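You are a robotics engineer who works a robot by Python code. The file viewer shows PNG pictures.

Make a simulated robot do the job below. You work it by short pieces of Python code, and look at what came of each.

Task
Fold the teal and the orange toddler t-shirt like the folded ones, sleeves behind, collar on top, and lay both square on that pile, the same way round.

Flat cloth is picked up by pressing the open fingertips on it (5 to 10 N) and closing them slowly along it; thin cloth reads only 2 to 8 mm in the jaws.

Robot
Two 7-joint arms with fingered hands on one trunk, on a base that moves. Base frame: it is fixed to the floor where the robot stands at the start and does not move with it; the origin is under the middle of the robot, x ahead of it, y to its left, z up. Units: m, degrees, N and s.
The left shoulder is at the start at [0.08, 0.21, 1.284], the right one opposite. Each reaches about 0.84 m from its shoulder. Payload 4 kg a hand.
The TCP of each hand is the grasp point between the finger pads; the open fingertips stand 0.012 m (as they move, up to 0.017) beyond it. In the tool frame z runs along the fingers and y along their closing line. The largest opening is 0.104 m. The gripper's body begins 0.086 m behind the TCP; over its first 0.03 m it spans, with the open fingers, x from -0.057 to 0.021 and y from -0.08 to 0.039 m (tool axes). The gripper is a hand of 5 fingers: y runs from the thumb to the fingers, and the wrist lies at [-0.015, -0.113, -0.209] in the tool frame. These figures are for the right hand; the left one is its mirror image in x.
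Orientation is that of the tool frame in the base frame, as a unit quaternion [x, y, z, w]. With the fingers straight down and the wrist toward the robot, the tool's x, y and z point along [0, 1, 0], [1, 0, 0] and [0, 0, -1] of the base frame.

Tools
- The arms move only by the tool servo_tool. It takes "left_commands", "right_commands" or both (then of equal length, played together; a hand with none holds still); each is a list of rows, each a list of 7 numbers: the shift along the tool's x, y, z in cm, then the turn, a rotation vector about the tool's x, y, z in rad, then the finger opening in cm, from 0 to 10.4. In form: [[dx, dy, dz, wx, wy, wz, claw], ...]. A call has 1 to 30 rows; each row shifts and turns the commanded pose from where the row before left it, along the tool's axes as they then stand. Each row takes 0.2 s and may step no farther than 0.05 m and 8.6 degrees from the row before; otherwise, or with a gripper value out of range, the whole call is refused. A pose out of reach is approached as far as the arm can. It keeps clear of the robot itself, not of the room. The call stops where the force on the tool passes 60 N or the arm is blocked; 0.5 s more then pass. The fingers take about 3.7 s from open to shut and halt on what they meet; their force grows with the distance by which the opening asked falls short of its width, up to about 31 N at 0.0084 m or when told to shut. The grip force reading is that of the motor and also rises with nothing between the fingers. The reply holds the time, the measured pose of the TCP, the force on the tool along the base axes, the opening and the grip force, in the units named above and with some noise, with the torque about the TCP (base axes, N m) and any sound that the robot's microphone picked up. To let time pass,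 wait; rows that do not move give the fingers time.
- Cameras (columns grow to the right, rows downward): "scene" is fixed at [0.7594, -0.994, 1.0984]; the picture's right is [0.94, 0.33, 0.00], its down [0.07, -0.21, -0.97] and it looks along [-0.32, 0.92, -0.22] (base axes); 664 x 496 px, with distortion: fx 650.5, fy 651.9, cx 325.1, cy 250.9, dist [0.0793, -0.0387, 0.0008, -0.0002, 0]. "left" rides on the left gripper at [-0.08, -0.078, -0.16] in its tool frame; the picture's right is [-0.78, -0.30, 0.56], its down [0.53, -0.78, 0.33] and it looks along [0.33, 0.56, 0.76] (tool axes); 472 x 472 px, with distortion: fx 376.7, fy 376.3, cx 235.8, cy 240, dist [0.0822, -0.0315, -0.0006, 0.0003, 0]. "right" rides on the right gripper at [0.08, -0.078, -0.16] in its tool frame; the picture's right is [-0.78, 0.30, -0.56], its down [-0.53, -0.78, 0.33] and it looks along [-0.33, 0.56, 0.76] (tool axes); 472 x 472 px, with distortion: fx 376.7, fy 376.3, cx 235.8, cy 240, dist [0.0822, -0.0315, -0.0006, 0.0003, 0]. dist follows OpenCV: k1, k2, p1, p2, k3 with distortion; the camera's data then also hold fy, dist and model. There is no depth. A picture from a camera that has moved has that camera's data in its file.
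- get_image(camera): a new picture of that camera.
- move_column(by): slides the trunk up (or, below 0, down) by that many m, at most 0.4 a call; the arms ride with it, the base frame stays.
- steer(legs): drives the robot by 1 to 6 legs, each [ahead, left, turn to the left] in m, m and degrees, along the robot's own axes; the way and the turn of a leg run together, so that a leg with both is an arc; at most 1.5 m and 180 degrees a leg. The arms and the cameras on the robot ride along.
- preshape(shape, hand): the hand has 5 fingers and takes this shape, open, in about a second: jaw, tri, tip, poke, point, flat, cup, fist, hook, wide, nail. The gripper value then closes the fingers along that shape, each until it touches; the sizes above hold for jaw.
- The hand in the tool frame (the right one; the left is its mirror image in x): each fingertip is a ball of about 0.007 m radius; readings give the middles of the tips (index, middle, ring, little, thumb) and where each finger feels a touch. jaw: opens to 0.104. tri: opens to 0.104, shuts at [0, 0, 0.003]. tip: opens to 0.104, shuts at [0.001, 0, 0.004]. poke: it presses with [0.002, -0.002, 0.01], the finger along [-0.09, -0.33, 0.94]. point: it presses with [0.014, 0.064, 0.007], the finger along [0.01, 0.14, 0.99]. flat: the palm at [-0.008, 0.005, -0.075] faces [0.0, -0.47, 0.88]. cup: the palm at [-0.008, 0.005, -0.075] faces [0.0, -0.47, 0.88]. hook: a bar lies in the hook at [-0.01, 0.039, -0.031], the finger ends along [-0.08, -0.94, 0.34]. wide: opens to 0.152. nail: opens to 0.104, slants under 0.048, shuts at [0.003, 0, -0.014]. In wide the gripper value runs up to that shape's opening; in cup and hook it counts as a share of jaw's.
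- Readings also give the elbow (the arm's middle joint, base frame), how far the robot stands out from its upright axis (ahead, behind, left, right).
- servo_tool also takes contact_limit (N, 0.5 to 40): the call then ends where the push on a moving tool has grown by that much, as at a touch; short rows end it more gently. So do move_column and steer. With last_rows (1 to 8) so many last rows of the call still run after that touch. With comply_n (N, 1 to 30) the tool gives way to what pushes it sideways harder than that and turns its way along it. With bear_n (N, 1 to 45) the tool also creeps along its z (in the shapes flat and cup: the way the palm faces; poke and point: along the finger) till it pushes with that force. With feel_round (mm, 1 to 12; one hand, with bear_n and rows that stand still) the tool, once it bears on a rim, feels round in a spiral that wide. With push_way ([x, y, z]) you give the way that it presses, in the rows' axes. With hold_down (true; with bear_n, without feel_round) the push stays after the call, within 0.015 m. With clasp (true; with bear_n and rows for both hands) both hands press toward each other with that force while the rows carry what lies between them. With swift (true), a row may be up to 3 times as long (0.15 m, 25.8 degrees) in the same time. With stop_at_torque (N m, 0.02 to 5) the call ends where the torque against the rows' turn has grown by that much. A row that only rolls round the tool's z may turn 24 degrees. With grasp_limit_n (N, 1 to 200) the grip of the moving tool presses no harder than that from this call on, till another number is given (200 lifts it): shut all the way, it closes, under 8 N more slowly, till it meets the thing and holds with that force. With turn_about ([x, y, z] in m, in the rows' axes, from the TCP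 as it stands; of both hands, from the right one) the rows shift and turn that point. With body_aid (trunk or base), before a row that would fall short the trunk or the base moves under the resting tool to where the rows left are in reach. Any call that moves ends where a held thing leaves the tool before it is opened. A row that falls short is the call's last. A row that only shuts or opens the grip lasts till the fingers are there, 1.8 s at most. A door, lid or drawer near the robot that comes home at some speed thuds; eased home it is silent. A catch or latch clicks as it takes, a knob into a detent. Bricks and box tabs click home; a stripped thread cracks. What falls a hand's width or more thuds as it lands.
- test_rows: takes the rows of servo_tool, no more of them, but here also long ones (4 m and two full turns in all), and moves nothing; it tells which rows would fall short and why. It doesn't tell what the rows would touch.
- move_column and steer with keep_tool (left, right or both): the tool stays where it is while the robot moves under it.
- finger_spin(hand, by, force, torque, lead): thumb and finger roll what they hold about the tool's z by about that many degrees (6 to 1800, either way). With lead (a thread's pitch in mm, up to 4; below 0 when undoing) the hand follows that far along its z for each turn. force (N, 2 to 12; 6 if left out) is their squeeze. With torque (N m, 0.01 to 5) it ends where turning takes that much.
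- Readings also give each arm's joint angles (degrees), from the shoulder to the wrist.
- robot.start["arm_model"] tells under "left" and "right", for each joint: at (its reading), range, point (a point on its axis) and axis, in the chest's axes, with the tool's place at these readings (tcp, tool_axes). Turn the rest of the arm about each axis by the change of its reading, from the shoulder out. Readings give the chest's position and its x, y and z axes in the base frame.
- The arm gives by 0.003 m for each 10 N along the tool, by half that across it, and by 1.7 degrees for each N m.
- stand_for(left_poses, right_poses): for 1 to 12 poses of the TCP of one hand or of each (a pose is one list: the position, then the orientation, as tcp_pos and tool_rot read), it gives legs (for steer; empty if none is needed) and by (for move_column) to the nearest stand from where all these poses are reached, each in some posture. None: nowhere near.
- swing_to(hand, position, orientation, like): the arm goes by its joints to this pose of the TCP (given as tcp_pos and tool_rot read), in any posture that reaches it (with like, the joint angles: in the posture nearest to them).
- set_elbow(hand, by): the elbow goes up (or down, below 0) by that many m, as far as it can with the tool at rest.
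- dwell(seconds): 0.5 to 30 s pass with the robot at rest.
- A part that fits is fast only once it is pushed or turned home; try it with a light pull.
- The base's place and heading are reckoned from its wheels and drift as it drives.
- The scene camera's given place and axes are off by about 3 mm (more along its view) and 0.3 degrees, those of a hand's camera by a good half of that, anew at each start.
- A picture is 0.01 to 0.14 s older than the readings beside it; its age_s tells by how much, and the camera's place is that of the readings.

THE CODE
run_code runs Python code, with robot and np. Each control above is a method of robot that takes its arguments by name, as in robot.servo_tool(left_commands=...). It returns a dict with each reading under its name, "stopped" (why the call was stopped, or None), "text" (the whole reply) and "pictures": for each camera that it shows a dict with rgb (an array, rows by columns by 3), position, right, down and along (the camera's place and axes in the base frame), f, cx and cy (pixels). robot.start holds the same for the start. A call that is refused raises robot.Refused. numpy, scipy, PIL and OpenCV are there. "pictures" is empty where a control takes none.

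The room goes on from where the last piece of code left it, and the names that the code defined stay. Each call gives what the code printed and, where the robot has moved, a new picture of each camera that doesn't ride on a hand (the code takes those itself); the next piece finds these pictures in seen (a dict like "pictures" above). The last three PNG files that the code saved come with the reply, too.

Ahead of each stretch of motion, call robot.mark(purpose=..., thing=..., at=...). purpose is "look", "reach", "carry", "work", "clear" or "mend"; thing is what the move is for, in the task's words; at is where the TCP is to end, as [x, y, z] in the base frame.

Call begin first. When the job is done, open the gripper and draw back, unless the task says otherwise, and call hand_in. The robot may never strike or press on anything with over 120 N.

Request:
begin()

```text
The code runs in /workdir/runs/start0.
time_s: 0.0
left_tcp_pos: [0.4935, 0.077, 1.0223]
left_tool_rot: [0.707, 0.707, 0.0, -0.001]
left_ft_force: [0.0, 0.0, 0.0]
left_wrist_torque: [0.0, 0.0, 0.0]
left_grip_width: 0.1037
left_gripper_force: 0.0
left_shape: jaw
left_fingertips: [[-0.0057, 0.0576, 0.0028], [0.0106, 0.0589, 0.0037], [0.028, 0.0603, -0.0006], [0.0429, 0.0571, -0.0187], [-0.0006, -0.0588, 0.0016]]
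left_joint angles: [-16.1, 27.5, -6.6, 107.1, -10.7, -99.7, 17.8]
left_elbow: [0.197, 0.179, 1.008]
right_tcp_pos: [0.3688, -0.3281, 1.0482]
right_tool_rot: [0.707, 0.707, 0.0, -0.001]
right_ft_force: [0.0, 0.0, 0.0]
right_wrist_torque: [0.0, 0.0, 0.0]
right_grip_width: 0.1037
right_gripper_force: 0.0
right_shape: jaw
right_fingertips: [[0.0055, 0.0587, 0.0029], [-0.0112, 0.0595, 0.0041], [-0.0276, 0.0591, -0.0004], [-0.0426, 0.0566, -0.0188], [-0.0003, -0.0589, 0.0024]]
right_joint angles: [91.4, 34.5, -62.7, 129.6, 44.3, -99.5, 3.2]
right_elbow: [0.058, -0.372, 1.031]
trunk travel left (down, up): [-0.659, 0.181]
robot x, y, heading: [0.0005, 0.0021, -0.1]
stands out: [0.57, 0.27, 0.29, 0.44]
chest position: [0.0024, -0.0011, 1.2837]
chest axes: [[1.0, 0.0, -0.0019], [0.0, 1.0, 0.0009], [0.0019, -0.0009, 1.0]]
at 0 s; pictures: scene
```

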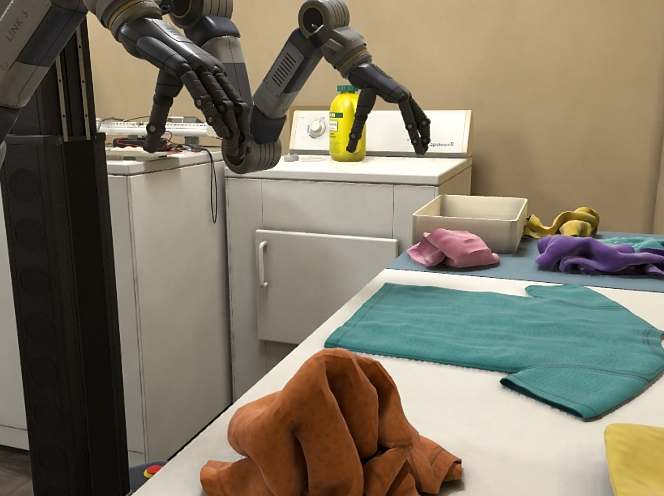

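```python
import numpy as np, cv2
from PIL import Image
print({k:(v if k not in ('pictures','text') else None) for k,v in robot.start.items()})
def save(p,name,s=2):
    im=Image.fromarray(p['rgb'].astype(np.uint8)); im=im.resize((im.width*s,im.height*s),Image.LANCZOS); im.save(name)
P0={}
for c in ['scene','left','right']:
    r=robot.get_image(camera=c)
    p=r['pictures'][c]; P0[c]=p
    print(c,{k:v for k,v in p.items() if k!='rgb'})
    save(p,c+'0.png')
```

```text
{'stopped': None, 'text': None, 'time_s': 0.0, 'left_tcp_pos': [0.4935, 0.077, 1.0223], 'left_tool_rot': [0.707, 0.707, 0.0, -0.001], 'left_ft_force': [0.0, 0.0, 0.0], 'left_wrist_torque': [0.0, 0.0, 0.0], 'left_grip_width': 0.1037, 'left_gripper_force': 0.0, 'left_shape': 'jaw', 'left_fingertips': [[-0.0057, 0.0576, 0.0028], [0.0106, 0.0589, 0.0037], [0.028, 0.0603, -0.0006], [0.0429, 0.0571, -0.0187], [-0.0006, -0.0588, 0.0016]], 'left_joint angles': [-16.1, 27.5, -6.6, 107.1, -10.7, -99.7, 17.8], 'left_elbow': [0.197, 0.179, 1.008], 'right_tcp_pos': [0.3688, -0.3281, 1.0482], 'right_tool_rot': [0.707, 0.707, 0.0, -0.001], 'right_ft_force': [0.0, 0.0, 0.0], 'right_wrist_torque': [0.0, 0.0, 0.0], 'right_grip_width': 0.1037, 'right_gripper_force': 0.0, 'right_shape': 'jaw', 'right_fingertips': [[0.0055, 0.0587, 0.0029], [-0.0112, 0.0595, 0.0041], [-0.0276, 0.0591, -0.0004], [-0.0426, 0.0566, -0.0188], [-0.0003, -0.0589, 0.0024]], 'right_joint angles': [91.4, 34.5, -62.7, 129.6, 44.3, -99.5, 3.2], 'right_elbow': [0.058, -0.372, 1.031], 'trunk travel left (down, up)': [-0.659, 0.181], 'robot x, y, heading': [0.0005, 0.0021, -0.1], 'stands out': [0.57, 0.27, 0.29, 0.44], 'chest position': [0.0024, -0.0011, 1.2837], 'chest axes': [[1.0, 0.0, -0.0019], [0.0, 1.0, 0.0009], [0.0019, -0.0009, 1.0]], 'pictures':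 None, 'arm_model': {'left': {'at': [-16.11, 27.48, -6.55, 107.08, -10.66, -99.65, 17.76], 'range': [[-107.0, 107.0], [-66.0, 124.0], [-147.0, 147.0], [2.0, 147.0], [-164.0, 164.0], [-115.0, 115.0], [-172.0, 172.0]], 'point': [[0.0775, 0.2112, 0.0701], [0.0776, 0.2111, 0.0001], [0.1177, 0.1995, -0.0797], [0.1948, 0.1796, -0.275], [0.2437, 0.1553, -0.1935], [0.3758, 0.094, -0.0507], [0.418, 0.0939, -0.1065]], 'axis': [[-0.0019, 0.0009, 1.0], [-0.2775, -0.9607, 0.0003], [-0.445, 0.1289, 0.8862], [-0.3729, -0.9264, -0.0525], [-0.6475, 0.3004, -0.7003], [-0.2435, -0.9524, -0.1833], [-0.6033, 0.0007, 0.7975]], 'slides': [False, False, False, False, False, False, False], 'tcp': [0.4897, 0.0788, -0.2597], 'tool_axes': [[0.0002, 1.0, -0.0007], [1.0, -0.0002, 0.0018], [0.0018, -0.0007, -1.0]]}, 'right': {'at': [91.37, 34.52, -62.69, 129.58, 44.29, -99.53, 3.15], 'range': [[-107.0, 107.0], [-66.0, 124.0], [-147.0, 147.0], [2.0, 147.0], [-164.0, 164.0], [-115.0, 115.0], [-172.0, 172.0]], 'point': [[0.0775, -0.2088, 0.0704], [0.0776, -0.2089, 0.0004], [0.0765, -0.2599, -0.0737], [0.0564, -0.3711, -0.2519], [0.1112, -0.352, -0.1727], [0.2509, -0.341, -0.0245], [0.2932, -0.3411, -0.0803]], 'axis': [[0.0019, -0.0009, -1.0], [-0.9997, 0.0239, -0.0019], [-0.012, -0.5672, -0.8235], [-0.4771, -0.7205, 0.5033], [0.6849, 0.054, 0.7266], [0.0431, -0.9985, 0.0336], [0.6039, -0.0008, -0.7971]], 'slides': [False, False, False, False, False, False, False], 'tcp': [0.3649, -0.3262, -0.2334], 'tool_axes': [[0.0007, 1.0, -0.0004], [1.0, -0.0007, 0.0026], [0.0026, -0.0005, -1.0]]}}}
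scene {'position': array([ 0.7594, -0.994 ,  1.0984]), 'right': array([0.9445, 0.3285, 0.    ]), 'down': array([ 0.0732, -0.2104, -0.9749]), 'along': array([-0.3202,  0.9208, -0.2227]), 'f': 650.5, 'cx': 325.1, 'cy': 250.9, 'fy': 651.9, 'dist': array([ 0.0793, -0.0387,  0.0008, -0.0002,  0.    ]), 'model': 'radial', 'age_s': 0.118}
left {'position': array([ 0.4156, -0.0031,  1.1822]), 'right': array([-0.297 , -0.7758, -0.5568]), 'down': array([-0.7771,  0.5351, -0.3312]), 'along': array([ 0.5549,  0.3344, -0.7617]), 'f': 376.7, 'cx': 235.8, 'cy': 240.0, 'fy': 376.3, 'dist': array([ 0.0822, -0.0315, -0.0006,  0.0003,  0.    ]), 'model': 'radial', 'age_s': 0.051}
right {'position': array([ 0.2916, -0.2474,  1.2088]), 'right': array([ 0.2959, -0.7767,  0.5561]), 'down': array([-0.7772, -0.5342, -0.3326]), 'along': array([ 0.5554, -0.3338, -0.7617]), 'f': 376.7, 'cx': 235.8, 'cy': 240.0, 'fy': 376.3, 'dist': array([ 0.0822, -0.0315, -0.0006,  0.0003,  0.    ]), 'model': 'radial', 'age_s': 0.047}
at 0 s; pictures: scene0.png, left0.png, right0.png
```

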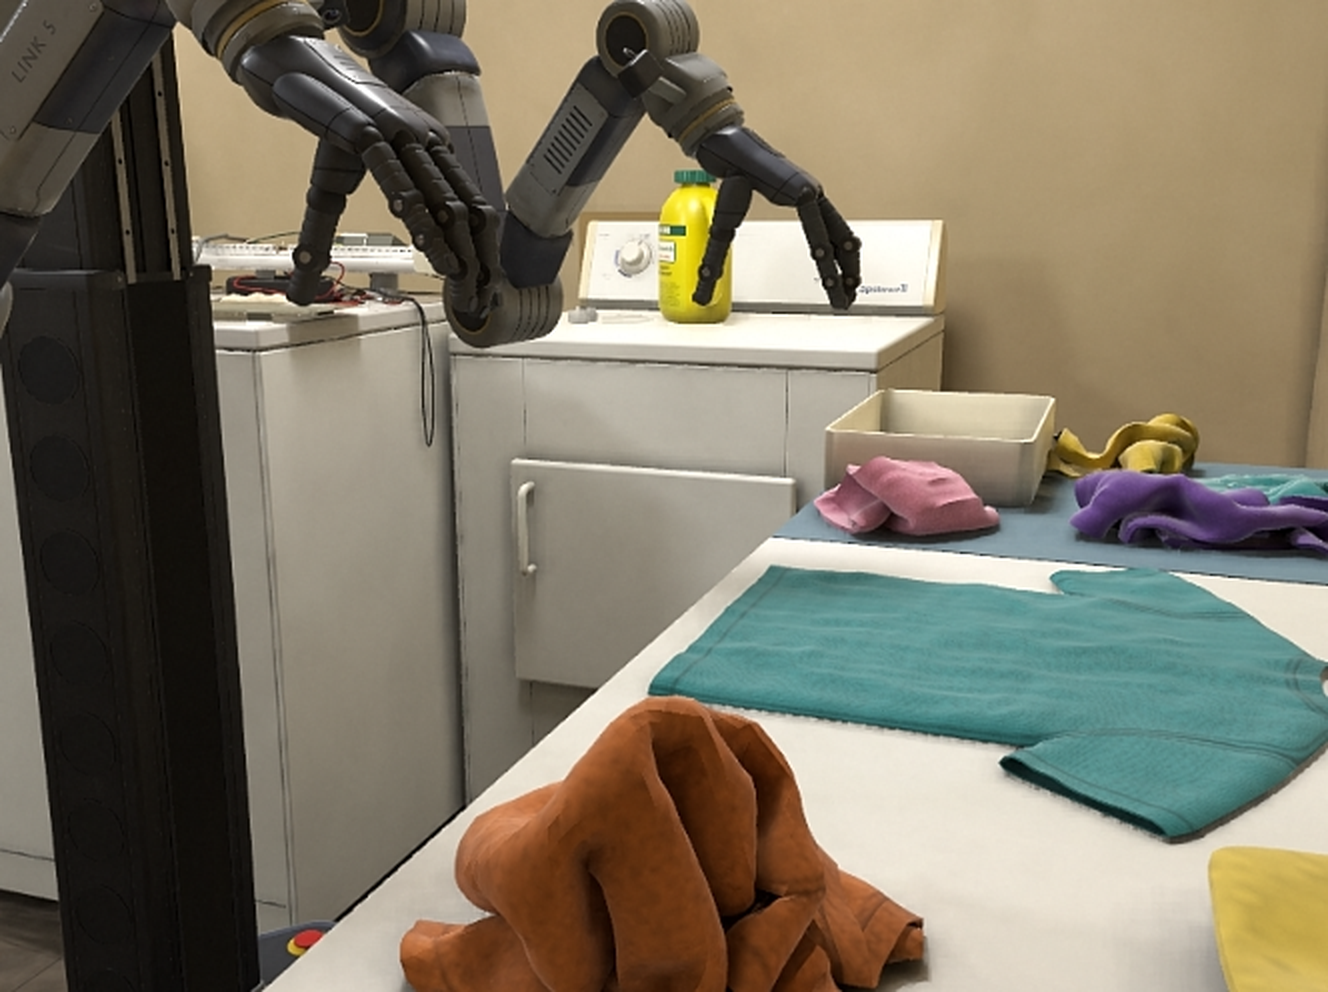

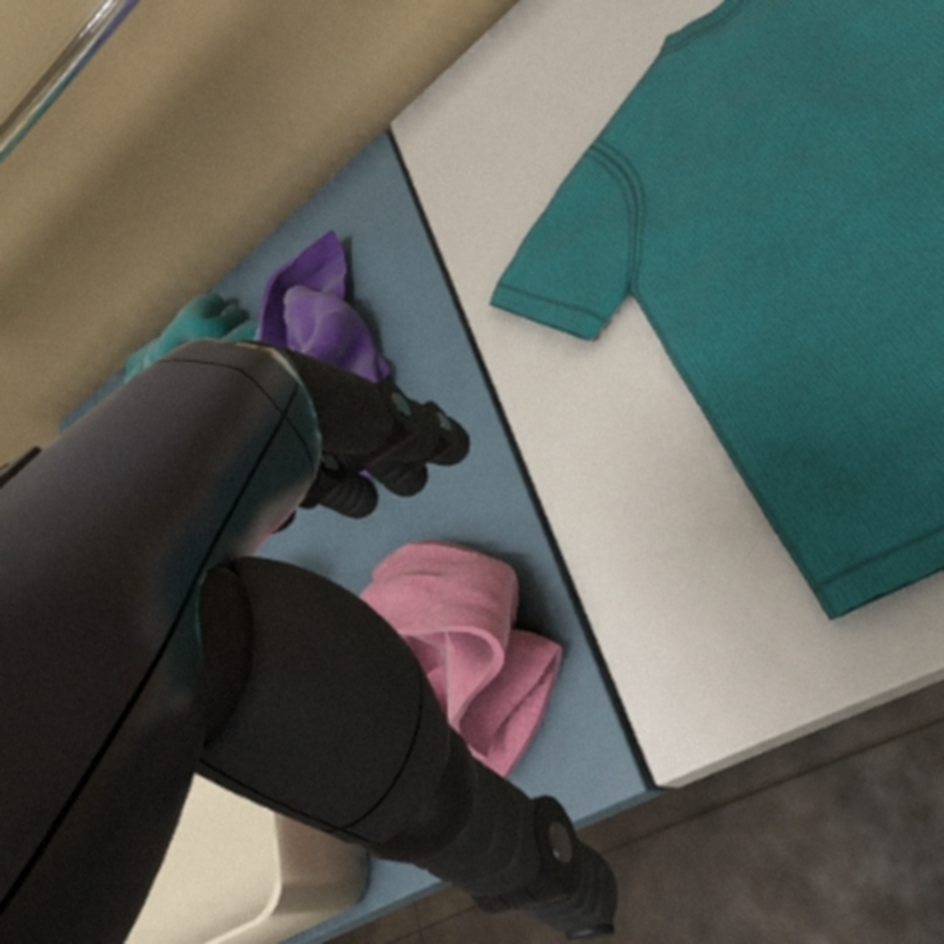

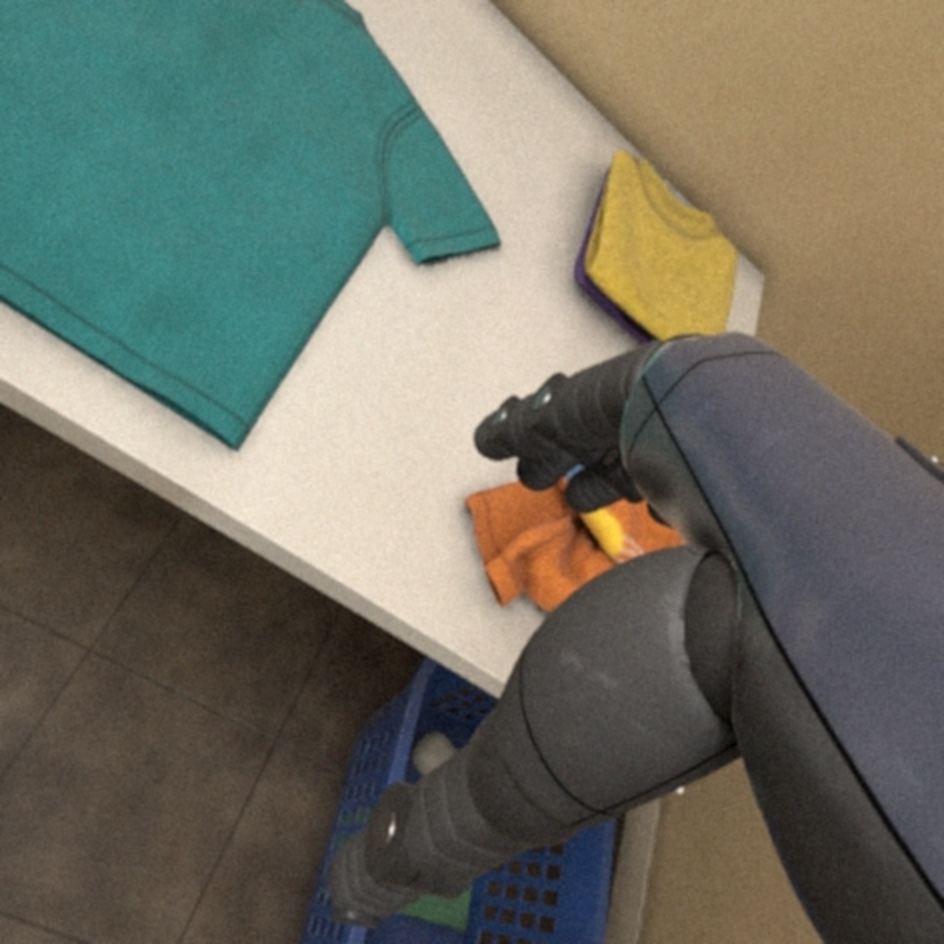

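```python
from scipy.spatial.transform import Rotation as Rot
def Kd(p):
    return np.array([[p['f'],0,p['cx']],[0,p.get('fy',p['f']),p['cy']],[0,0,1.]]), np.array(p.get('dist',np.zeros(5)),float)
def Rc(p):
    M=np.array([p['right'],p['down'],p['along']],float)
    U,S,V=np.linalg.svd(M); return U@V
def ray(p,uv):
    K,d=Kd(p); x=cv2.undistortPoints(np.array([[uv]],float),K,d)[0,0]
    v=Rc(p).T@np.array([x[0],x[1],1]); return np.array(p['position']),v/np.linalg.norm(v)
def onz(p,uv,z):
    o,v=ray(p,uv); return o+v*(z-o[2])/v[2]
def proj(p,X):
    X=np.atleast_2d(X); c=(X-np.array(p['position']))@Rc(p).T
    z=c[:,2]; x=c[:,0]/z; y=c[:,1]/z; K,d=Kd(p); r2=x*x+y*y
    k=1+d[0]*r2+d[1]*r2*r2
    xd=x*k+2*d[2]*x*y+d[3]*(r2+2*x*x); yd=y*k+d[2]*(r2+2*y*y)+2*d[3]*x*y
    u=K[0,0]*xd+K[0,2]; v=K[1,1]*yd+K[1,2]
    bad=(z<=0.01)|(r2>1.5); u[bad]=-1e4; v[bad]=-1e4
    return np.stack([u,v],1)
def tri(*obs):
    A=np.zeros((3,3)); b=np.zeros(3); rs=[]
    for p,uv in obs:
        o,v=ray(p,uv); M=np.eye(3)-np.outer(v,v); A+=M; b+=M@o; rs.append((o,M))
    X=np.linalg.solve(A,b); return X,[round(float(np.linalg.norm(M@(X-o))),4) for o,M in rs]
S,L,R=P0['scene'],P0['left'],P0['right']
h=lambda u,v:(u/2-0.25,v/2-0.25)
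print('hem L',tri((S,h(771,566)),(L,h(833,618))))
print('hem R',tri((S,h(648,692)),(R,h(237,449))))
print('sleeve R out',tri((S,h(1171,839)),(R,h(500,244))))
print('sleeve R in',tri((S,h(1001,762)),(R,h(420,263))))
print('table corner',tri((S,h(775,537)),(L,h(657,786))))
print('sleeve L in',tri((S,h(1050,575)),(L,h(596,339))))
```

```text
hem L (array([0.51169908, 0.01983987, 0.80695009]), [0.0005, 0.0005])
hem R (array([ 0.50892039, -0.27858276,  0.8054725 ]), [0.0001, 0.0001])
sleeve R out (array([ 0.8034402 , -0.37148239,  0.80480335]), [0.0002, 0.0002])
sleeve R in (array([ 0.72201685, -0.31960975,  0.80881555]), [0.0, 0.0])
table corner (array([0.48371979, 0.13224916, 0.80111634]), [0.0043, 0.0043])
sleeve L in (array([0.72721266, 0.04854436, 0.80996836]), [0.0039, 0.0039])
at 0 s; pictures: none, as the robot has not moved
```

```python
from PIL import ImageDraw
def ortho(p,z=0.805,xr=(0.4,1.15),yr=(-0.9,0.3),res=0.001,grid=True):
    xs=np.arange(xr[1],xr[0],-res); ys=np.arange(yr[1],yr[0],-res)
    Y,X=np.meshgrid(ys,xs)
    uv=proj(p,np.stack([X.ravel(),Y.ravel(),np.full(X.size,z)],1)).astype(np.float32)
    im=cv2.remap(p['rgb'].astype(np.uint8),uv[:,0].reshape(X.shape),uv[:,1].reshape(X.shape),cv2.INTER_CUBIC)
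    return addgrid(im,xr,yr,res) if grid else im
def addgrid(im,xr,yr,res,step=0.05):
    I=Image.fromarray(im); d=ImageDraw.Draw(I,'RGBA')
    for x in np.arange(np.ceil(xr[0]/step-1e-6)*step,xr[1]+1e-6,step):
        r=(xr[1]-x)/res; d.line([(0,r),(I.width,r)],fill=(255,255,255,70) if abs(round(x/step))%2 else (255,0,0,70)); d.text((2,r+1),'%.2f'%x,fill=(255,0,255,255))
    for y in np.arange(np.ceil(yr[0]/step-1e-6)*step,yr[1]+1e-6,step):
        c=(yr[1]-y)/res; d.line([(c,0),(c,I.height)],fill=(255,255,255,70) if abs(round(y/step))%2 else (255,0,0,70)); d.text((c+2,2),'%.2f'%y,fill=(255,0,255,255))
    return np.array(I)
for n,p in P0.items(): Image.fromarray(ortho(p)).save('o_'+n+'.png')
```

```text
at 0 s; pictures: o_scene.png, o_left.png, o_right.png
```

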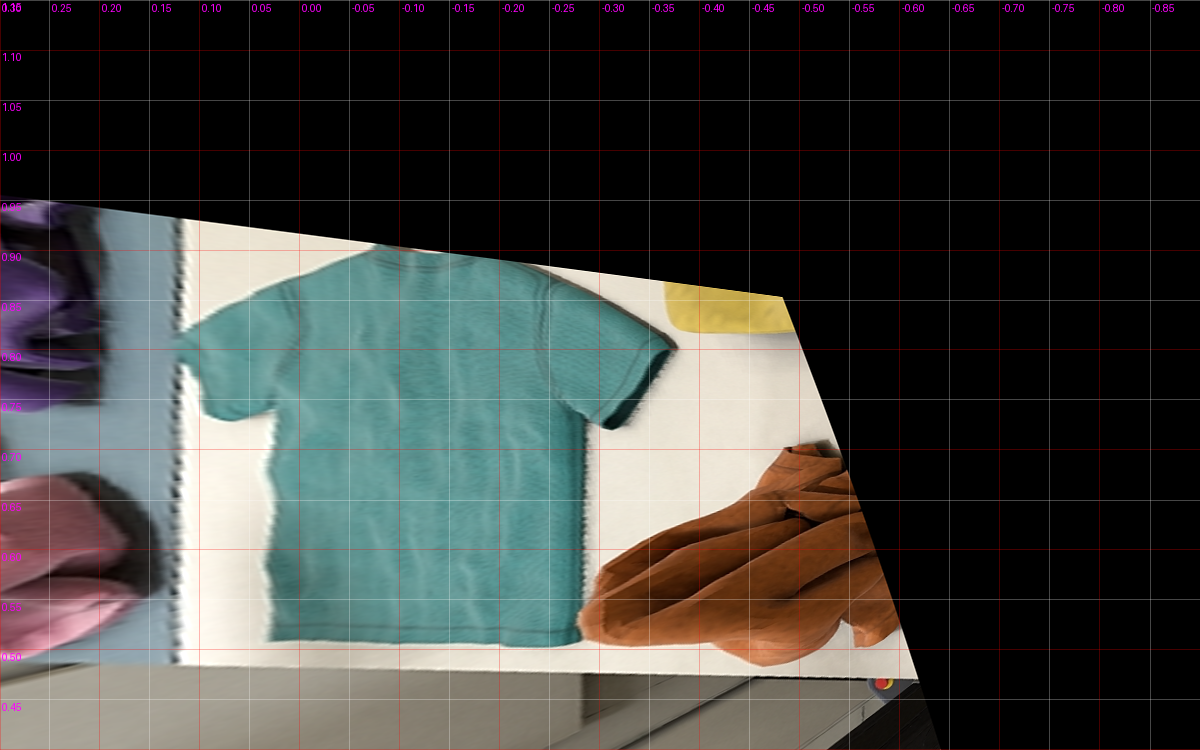

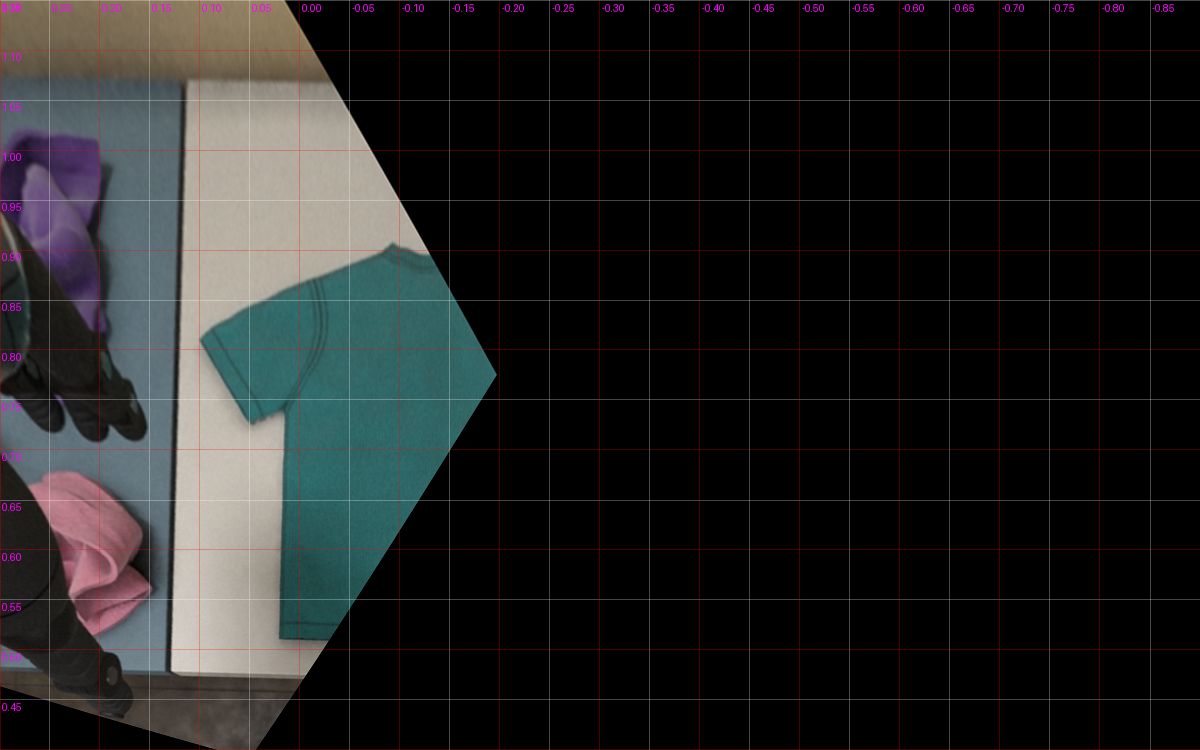

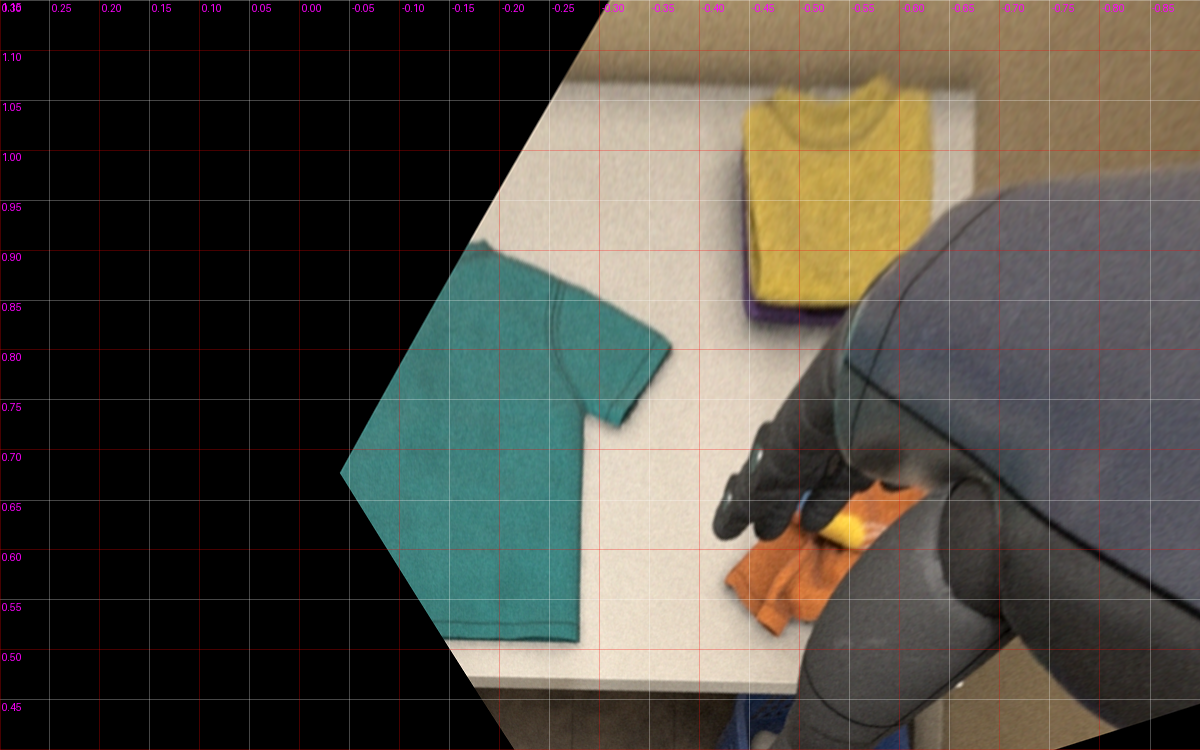

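```python
print('yellow corner',tri((S,h(1212,852)),(R,h(586,266))))
def crop(p,box,name,s=6):
    im=Image.fromarray(p['rgb'].astype(np.uint8)).crop(box); im.resize((im.width*s,im.height*s),Image.BICUBIC).save(name)
crop(R,(270,60,400,190),'c1.png',7)
Image.fromarray(ortho(R,0.84,(0.75,1.1),(-0.7,-0.35),0.0004)).save('c2.png')
Image.fromarray(ortho(R,0.25,(0.3,1.3),(-1.5,0.0),0.0015)).save('c3.png')
for nm,p,uv in [('hemL',L,h(833,618)),('pitL',L,h(632,291)),('slL in',L,h(596,339)),('slL out',L,h(490,303)),('shL',L,h(594,143)),('neckL',L,h(667,37)),
 ('hemR',R,h(237,449)),('pitR',R,h(386,223)),('slR in',R,h(420,263)),('slR out',R,h(500,244)),('shR',R,h(416,103)),('neckR',R,h(361,14)),('tabFR',R,h(765,275)),('tabFL',L,h(392,124)),('tabNL',L,h(657,786))]:
    print(nm,onz(p,uv,0.805).round(4))
```

```text
yellow corner (array([ 0.81496214, -0.43905154,  0.83438202]), [0.001, 0.001])
hemL [0.5117 0.0198 0.805 ]
pitL [0.7407 0.0147 0.805 ]
slL in [0.7264 0.0481 0.805 ]
slL out [0.8107 0.0999 0.805 ]
shL [ 0.8709 -0.0164  0.805 ]
neckL [ 0.9058 -0.0917  0.805 ]
hemR [ 0.5093 -0.2786  0.805 ]
pitR [ 0.7368 -0.2843  0.805 ]
slR in [ 0.7261 -0.3203  0.805 ]
slR out [ 0.8036 -0.3714  0.805 ]
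shR [ 0.8709 -0.2563  0.805 ]
neckR [ 0.9099 -0.1845  0.805 ]
tabFR [ 1.0617 -0.6753  0.805 ]
tabFL [1.0662 0.1112 0.805 ]
tabNL [0.4789 0.1293 0.805 ]
at 0 s; pictures: c1.png, c2.png, c3.png
```

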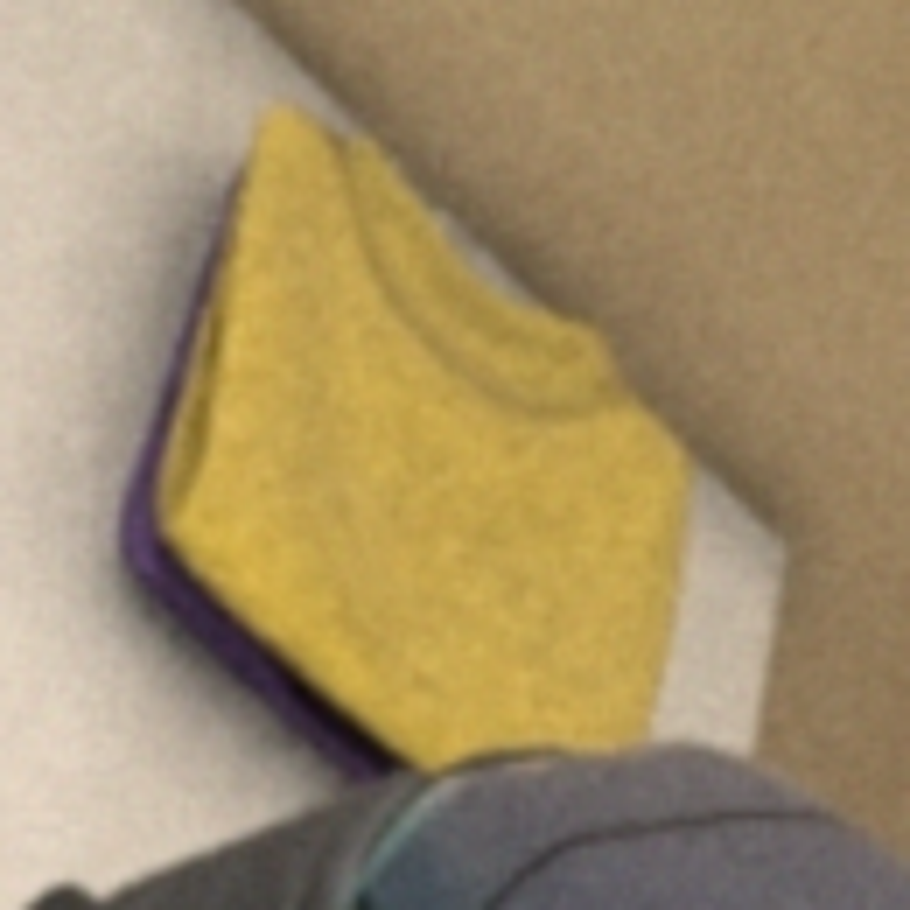

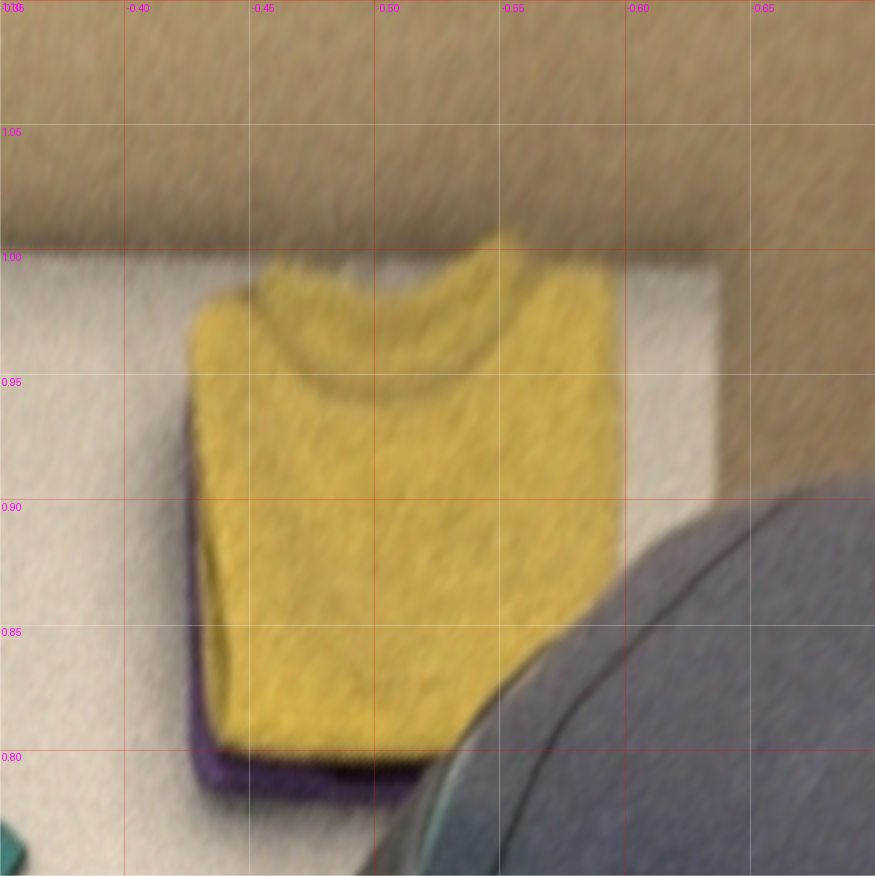

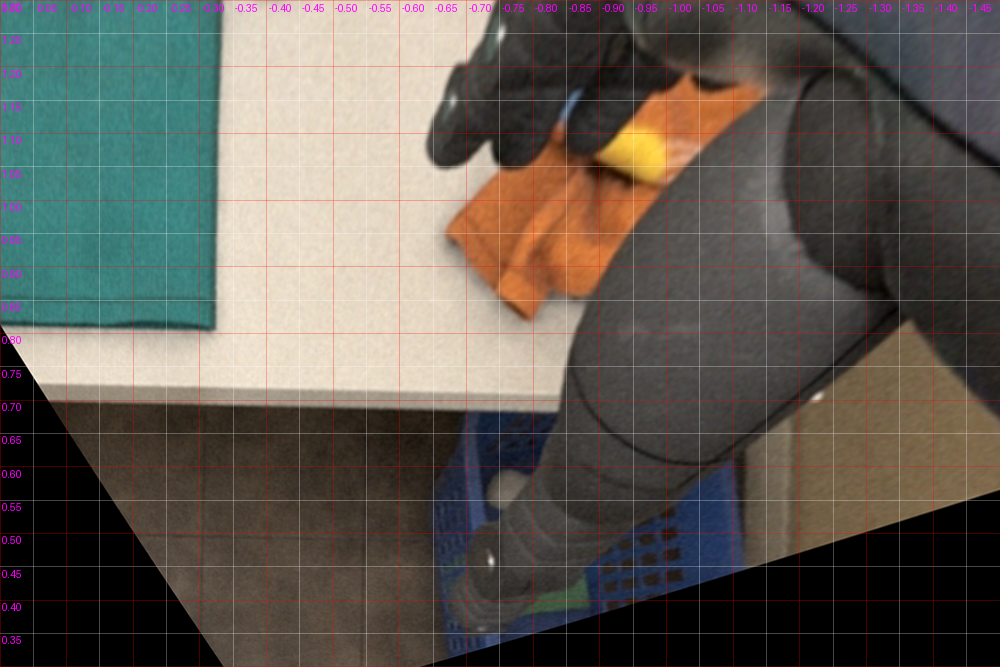

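```python
from scipy.optimize import least_squares
from scipy.spatial.transform import Slerp
AM=robot.start['arm_model']
def rotm(ax,a):
    x,y,z=ax; K=np.array([[0,-z,y],[z,0,-x],[-y,x,0]]); return np.eye(3)+np.sin(a)*K+(1-np.cos(a))*K@K
MD={}
for s in ('left','right'):
    m=AM[s]; MD[s]=dict(at=np.array(m['at']),rng=np.array(m['range']),pt=np.array(m['point']),ax=np.array([np.array(a)/np.linalg.norm(a) for a in m['axis']]),tcp=np.array(m['tcp']),R=Rot.from_matrix(np.array(m['tool_axes']).T).as_matrix())
def fk(s,q,full=False):
    m=MD[s]; Rm=np.eye(3); t=np.zeros(3); pts=[]; axs=[]
    for i in range(7):
        pts.append(Rm@m['pt'][i]+t); axs.append(Rm@m['ax'][i])
        Ri=rotm(m['ax'][i],np.radians(q[i]-m['at'][i])); ti=m['pt'][i]-Ri@m['pt'][i]
        t=Rm@ti+t; Rm=Rm@Ri
    if full: return Rm@m['tcp']+t,Rm@m['R'],np.array(pts),np.array(axs)
    return Rm@m['tcp']+t,Rm@m['R']
def Rz(d): return Rot.from_euler('z',d,degrees=True).as_matrix()
R0=np.array([[0,1,0],[1,0,0],[0,0,-1.]]).T
def TR(yaw=0,pitch=0,roll=0):
    # yaw: heading of tool y (thumb->fingers); pitch>0: fingers lean toward tool y; roll>0: fingers lean to the left of heading
    return Rz(yaw)@Rot.from_euler('y',-pitch,degrees=True).as_matrix()@Rot.from_euler('x',roll,degrees=True).as_matrix()@R0
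def ik(s,p,Rt,chest,q0,head=0,iters=60,center=0.15):
    m=MD[s]; C=Rz(head); p=C.T@(np.array(p)-np.array(chest)); Rt=C.T@Rt
    q=np.array(q0,float); mid=m['rng'].mean(1); hw=(m['rng'][:,1]-m['rng'][:,0])/2
    for it in range(iters):
        x,Rm,pts,axs=fk(s,q,True)
        e=np.r_[p-x,0.3*Rot.from_matrix(Rt@Rm.T).as_rotvec()]
        J=np.vstack([np.cross(axs,x-pts).T,0.3*axs.T])
        Ji=J.T@np.linalg.inv(J@J.T+1e-4*np.eye(6))
        g=-((q-mid)/hw)**5*center*(1 if it<iters-8 else 0)
        dq=Ji@e+(np.eye(7)-Ji@J)@g
        dq*=min(1,0.3/(np.abs(dq).max()+1e-9))
        q=np.clip(q+np.degrees(dq),m['rng'][:,0]+1,m['rng'][:,1]-1)
    x,Rm,pts,axs=fk(s,q,True)
    err=np.linalg.norm(np.r_[p-x,0.3*Rot.from_matrix(Rt@Rm.T).as_rotvec()])
    marg=np.minimum(q-m['rng'][:,0],m['rng'][:,1]-q)
    return q,err,marg.min(),(C@pts.T).T+np.array(chest)
qL=np.array(robot.start['left_joint angles']); qR=np.array(robot.start['right_joint angles'])
def chk(s,p,Rt,chest,q0=None,head=0,tag=''):
    q,e,m,pts=ik(s,p,Rt,chest,q0 if q0 is not None else (qL if s=='left' else qR),head)
    print(tag,s,np.round(p,3),'q',q.round(0),'err %.3f marg %.0f'%(e,m),'elb',pts[3].round(2),'wr',pts[5].round(2)); return q
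for chest in [(0.15,-0.13,1.28),(0.2,-0.13,1.25),(0.2,-0.13,1.18)]:
    print(chest)
    chk('left',(0.82,0.04,0.81),TR(-90),chest); chk('left',(0.82,-0.15,0.81),TR(-90),chest)
    chk('left',(0.82,0.04,0.81),TR(-45),chest); chk('left',(0.82,-0.15,0.81),TR(-45),chest)
    chk('right',(0.54,0.01,0.81),TR(90),chest); chk('right',(0.54,-0.11,0.81),TR(90),chest)
    chk('right',(0.54,0.01,0.81),TR(45),chest); chk('right',(0.54,-0.11,0.81),TR(45),chest)
```

```text
(0.15, -0.13, 1.28)
 left [0.82 0.04 0.81] q [   6.   80.   -5.    3.   45.  -68. -117.] err 0.248 marg 1 elb [0.52 0.11 1.21] wr [0.82 0.14 1.2 ]
 left [ 0.82 -0.15  0.81] q [ -13.   85.   -4.    3.   52.  -54. -110.] err 0.353 marg 1 elb [0.52 0.02 1.24] wr [ 0.81 -0.05  1.25]
 left [0.82 0.04 0.81] q [  6.  54.  -2.  18.  37. -53. -67.] err 0.000 marg 16 elb [0.46 0.1  1.09] wr [0.75 0.13 1.02]
 left [ 0.82 -0.15  0.81] q [-15.  64.  -4.   3.  36. -35. -51.] err 0.029 marg 1 elb [0.48 0.01 1.13] wr [ 0.75 -0.06  1.03]
 right [0.54 0.01 0.81] q [104. -46. -96.  66.  -8. -76. -91.] err 0.000 marg 3 elb [ 0.26 -0.13  1.07] wr [ 0.56 -0.1   1.02]
 right [ 0.54 -0.11  0.81] q [ 106.  -36.  -93.   80.    0.  -90. -101.] err 0.009 marg 1 elb [ 0.26 -0.17  1.04] wr [ 0.55 -0.22  1.02]
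 right [0.54 0.01 0.81] q [ 82. -37. -94.  78. -17. -51. -35.] err 0.000 marg 25 elb [ 0.18 -0.17  1.04] wr [ 0.47 -0.08  1.02]
 right [ 0.54 -0.11  0.81] q [ 64.  -6. -89.  93.   9. -59. -25.] err 0.000 marg 43 elb [ 0.2  -0.32  0.98] wr [ 0.47 -0.2   1.02]
(0.2, -0.13, 1.25)
 left [0.82 0.04 0.81] q [   7.   71.   -7.    3.   45.  -74. -112.] err 0.083 marg 1 elb [0.55 0.12 1.13] wr [0.84 0.15 1.07]
 left [ 0.82 -0.15  0.81] q [-12.  70.  -9.   3.  49. -65. -95.] err 0.053 marg 1 elb [0.55 0.03 1.13] wr [ 0.83 -0.04  1.06]
 left [0.82 0.04 0.81] q [  8.  39.  -4.  49.  33. -66. -57.] err 0.000 marg 47 elb [0.45 0.11 1.01] wr [0.75 0.13 1.02]
 left [ 0.82 -0.15  0.81] q [-12.  44. -10.  43.  26. -53. -33.] err 0.000 marg 41 elb [0.47 0.04 1.02] wr [ 0.75 -0.06  1.02]
 right [0.54 0.01 0.81] q [ 90. -40. -96.  81.  -3. -81. -83.] err 0.000 marg 17 elb [ 0.26 -0.15  1.02] wr [ 0.55 -0.1   1.02]
 right [ 0.54 -0.11  0.81] q [ 90. -23. -93.  94.  14. -93. -86.] err 0.000 marg 17 elb [ 0.26 -0.22  0.97] wr [ 0.55 -0.22  1.02]
 right [0.54 0.01 0.81] q [ 66. -31. -94.  90. -18. -57. -22.] err 0.000 marg 35 elb [ 0.2  -0.21  0.99] wr [ 0.47 -0.08  1.02]
 right [ 0.54 -0.11  0.81] q [  55.   29. -116.  106.   12.  -57.   24.] err 0.000 marg 31 elb [ 0.35 -0.48  0.99] wr [ 0.47 -0.2   1.02]
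(0.2, -0.13, 1.18)
 left [0.82 0.04 0.81] q [ 10.  65. -15.  19.  50. -88. -98.] err 0.000 marg 17 elb [0.54 0.13 1.03] wr [0.83 0.15 1.02]
 left [ 0.82 -0.15  0.81] q [-11.  68. -12.  13.  49. -74. -85.] err 0.000 marg 11 elb [0.54 0.04 1.05] wr [ 0.83 -0.04  1.02]
 left [0.82 0.04 0.81] q [ 10.  42.  -7.  59.  32. -76. -49.] err 0.000 marg 39 elb [0.46 0.11 0.94] wr [0.75 0.13 1.02]
 left [ 0.82 -0.15  0.81] q [-11.  46. -11.  53.  24. -65. -27.] err 0.000 marg 50 elb [0.48 0.04 0.96] wr [ 0.75 -0.06  1.02]
 right [0.54 0.01 0.81] q [  7.  40. -72.  90.  52. -67. -23.] err 0.000 marg 48 elb [ 0.46 -0.38  0.95] wr [ 0.55 -0.1   1.02]
 right [ 0.54 -0.11  0.81] q [ 39.  31. -82. 103.  55. -77. -39.] err 0.000 marg 38 elb [ 0.38 -0.45  0.92] wr [ 0.55 -0.22  1.02]
 right [0.54 0.01 0.81] q [ 69. -38. -98.  99. -23. -68. -25.] err 0.000 marg 28 elb [ 0.2  -0.17  0.94] wr [ 0.47 -0.08  1.02]
 right [ 0.54 -0.11  0.81] q [  54.   19. -102.  115.   13.  -74.   11.] err 0.000 marg 32 elb [ 0.32 -0.43  0.9 ] wr [ 0.47 -0.2   1.02]
at 0 s; pictures: none, as the robot has not moved
```

```python
for chest in [(0.19,-0.13,1.22),(0.19,-0.13,1.17)]:
    print(chest)
    q=chk('left',(0.80,0.075,0.815),TR(-82,0,12),chest); q=chk('left',(0.80,-0.05,0.91),TR(-88,-15,12),chest,q); q=chk('left',(0.80,-0.16,0.825),TR(-92,-30,12),chest,q)
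    q=chk('right',(0.53,0.01,0.815),TR(90),chest); q=chk('right',(0.53,-0.08,0.825),TR(90,30),chest,q)
    q=chk('left',(0.87,-0.06,0.82),TR(0),chest); q=chk('left',(0.53,-0.06,0.83),TR(0,-20),chest,q)
pose=lambda p,Rt:list(map(float,p))+list(map(float,Rot.from_matrix(Rt).as_quat()))
r=robot.stand_for(left_poses=[pose((0.80,0.075,0.815),TR(-82,0,12)),pose((0.80,-0.16,0.825),TR(-92,-30,12))],right_poses=[pose((0.53,0.01,0.815),TR(90)),pose((0.80,-0.35,0.815),TR(82,0,-12))])
print(r)
```

```text
(0.19, -0.13, 1.22)
 left [0.8   0.075 0.815] q [ 19.  46. -17.  46.  49. -80. -96.] err 0.000 marg 35 elb [0.46 0.15 1.  ] wr [0.76 0.18 1.02]
 left [ 0.8  -0.05  0.91] q [ 10.  59. -42.  55.  52. -84. -68.] err 0.000 marg 31 elb [0.51 0.14 1.05] wr [0.77 0.   1.14]
 left [ 0.8   -0.16   0.825] q [-18.  67. -50.  21.  47. -70. -65.] err 0.000 marg 19 elb [0.53 0.01 1.09] wr [ 0.77 -0.16  1.06]
 right [0.53  0.01  0.815] q [ 90. -43. -98.  86.  -6. -86. -81.] err 0.000 marg 17 elb [ 0.25 -0.14  1.  ] wr [ 0.54 -0.1   1.02]
 right [ 0.53  -0.08   0.825] q [ 87.  -7. -92.  91.  60. -86. -87.] err 0.000 marg 20 elb [ 0.25 -0.31  0.92] wr [ 0.54 -0.28  0.95]
 left [ 0.87 -0.06  0.82] q [-13.  47.  -4.  45.  -8. -56.  19.] err 0.000 marg 43 elb [0.47 0.04 1.  ] wr [ 0.76 -0.04  1.03]
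 left [ 0.53 -0.06  0.83] q [ -22.    3.   -7.  112.   -8. -100.   27.] err 0.000 marg 15 elb [0.27 0.08 0.92] wr [ 0.49 -0.04  1.07]
(0.19, -0.13, 1.17)
 left [0.8   0.075 0.815] q [ 22.  48. -21.  53.  52. -85. -89.] err 0.000 marg 30 elb [0.46 0.17 0.96] wr [0.76 0.18 1.02]
 left [ 0.8  -0.05  0.91] q [ 13.  67. -50.  57.  61. -86. -63.] err 0.000 marg 29 elb [0.53 0.16 1.04] wr [0.77 0.   1.14]
 left [ 0.8   -0.16   0.825] q [-13.  71. -60.  29.  56. -75. -60.] err 0.000 marg 27 elb [0.55 0.03 1.07] wr [ 0.77 -0.16  1.06]
 right [0.53  0.01  0.815] q [  6.  42. -71.  91.  53. -68. -21.] err 0.000 marg 47 elb [ 0.46 -0.38  0.94] wr [ 0.54 -0.1   1.02]
 right [ 0.53  -0.08   0.825] q [ 62.  11. -82.  99.  74. -74. -71.] err 0.000 marg 41 elb [ 0.28 -0.4   0.88] wr [ 0.54 -0.28  0.95]
 left [ 0.87 -0.06  0.82] q [-13.  49.  -3.  51.  -8. -64.  17.] err 0.000 marg 49 elb [0.48 0.03 0.96] wr [ 0.76 -0.04  1.03]
 left [ 0.53 -0.06  0.83] q [ -26.   10.   -3.  117.   -8. -111.   25.] err 0.000 marg 4 elb [0.3  0.07 0.87] wr [ 0.49 -0.04  1.07]
{'stopped': None, 'text': 'legs: [[0.375, -0.15, 0.0]]\nby: 0.0', 'legs': [[0.375, -0.15, 0.0]], 'by': 0.0, 'pictures': {}}
at 0 s; pictures: scene
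```

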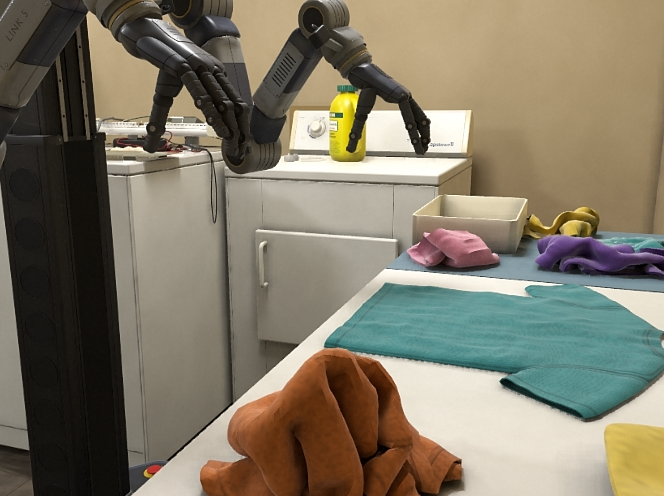

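```python
ST={}
def upd(r,show=True):
    ST.update({k:v for k,v in r.items() if k not in('pictures','text')})
    if show: brief(r)
    return r
def brief(r):
    print('t',r.get('time_s'),'stopped',r.get('stopped'))
    for s in('left','right'):
        if s+'_tcp_pos' in r:
            print(' ',s,r[s+'_tcp_pos'],'ypr',ypr(Rot.from_quat(r[s+'_tool_rot']).as_matrix()),'F',r[s+'_ft_force'],'w',r[s+'_grip_width'],'gf',r[s+'_gripper_force'],'q',np.round(r[s+'_joint angles']).astype(int).tolist(),'elb',r[s+'_elbow'])
def ypr(Rm):
    e=Rot.from_matrix(Rm@R0.T).as_euler('ZYX',degrees=True); return [round(e[0],1),round(-e[1],1),round(e[2],1)]
def cur(s): return np.array(ST[s+'_tcp_pos'],float),Rot.from_quat(ST[s+'_tool_rot']).as_matrix(),float(ST[s+'_grip_width'])*100
def pic(c):
    return robot.get_image(camera=c)['pictures'][c]
upd(robot.start,False)
robot.mark(purpose='reach',thing='teal t-shirt',at=[0.70,-0.05,0.96])
r=upd(robot.steer(legs=[[0.21,-0.13,0]])); 
L1,R1=pic('left'),pic('right')
r=upd(robot.move_column(by=-0.06)); print(r['text'])
save(L1,'l.png'); save(R1,'r.png')
```

```text
t 2.4 stopped None
  left [0.7015, -0.0539, 1.0224] ypr [np.float64(-0.2), np.float64(-0.2), np.float64(0.1)] F [-0.2, -1.0, -0.9] w 0.1037 gf 0.0 q [-16, 28, -7, 107, -11, -100, 18] elb [0.405, 0.048, 1.009]
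  right [0.5765, -0.459, 1.048] ypr [np.float64(-0.2), np.float64(-0.1), np.float64(0.1)] F [1.4, 0.0, -0.1] w 0.1037 gf 0.0 q [91, 35, -63, 130, 44, -100, 3] elb [0.266, -0.502, 1.032]
t 3.7 stopped None
  left [0.7017, -0.0538, 0.9635] ypr [np.float64(-0.2), np.float64(-0.1), np.float64(0.1)] F [-0.4, -0.5, -0.4] w 0.1037 gf 0.1 q [-16, 28, -7, 107, -11, -100, 18] elb [0.406, 0.048, 0.949]
  right [0.5761, -0.4592, 0.9883] ypr [np.float64(-0.2), np.float64(-0.1), np.float64(0.1)] F [-0.5, -1.1, -0.3] w 0.1037 gf 0.2 q [91, 35, -62, 130, 44, -100, 3] elb [0.266, -0.502, 0.972]
time_s: 3.7
left_tcp_pos: [0.7017, -0.0538, 0.9635]
left_tool_rot: [0.708, 0.706, 0.0, -0.001]
left_ft_force: [-0.4, -0.5, -0.4]
left_wrist_torque: [-0.02, -0.12, -0.02]
left_grip_width: 0.1037
left_gripper_force: 0.1
left_shape: jaw
left_fingertips: [[-0.0057, 0.0576, 0.0028], [0.0106, 0.0589, 0.0037], [0.028, 0.0603, -0.0006], [0.0429, 0.0571, -0.0187], [-0.0006, -0.0588, 0.0016]]
left_joint angles: [-16.0, 27.7, -6.8, 107.1, -10.6, -99.9, 17.8]
left_elbow: [0.406, 0.048, 0.949]
right_tcp_pos: [0.5761, -0.4592, 0.9883]
right_tool_rot: [0.708, 0.706, 0.0, -0.001]
right_ft_force: [-0.5, -1.1, -0.3]
right_wrist_torque: [0.16, -0.25, 0.13]
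right_grip_width: 0.1037
right_gripper_force: 0.2
right_shape: jaw
right_fingertips: [[0.0055, 0.0587, 0.0029], [-0.0112, 0.0595, 0.0041], [-0.0276, 0.0591, -0.0004], [-0.0426, 0.0566, -0.0188], [-0.0003, -0.0589, 0.0024]]
right_joint angles: [91.4, 34.6, -62.5, 129.5, 44.5, -99.6, 3.0]
right_elbow: [0.266, -0.502, 0.972]
trunk travel left (down, up): [-0.599, 0.241]
robot x, y, heading: [0.2071, -0.1298, -0.1]
stands out: [0.57, 0.27, 0.29, 0.45]
chest position: [0.2103, -0.1312, 1.2237]
chest axes: [[1.0, -0.0014, -0.0019], [0.0014, 1.0, 0.001], [0.0019, -0.001, 1.0]]
at 4 s; pictures: scene, l.png, r.png
```

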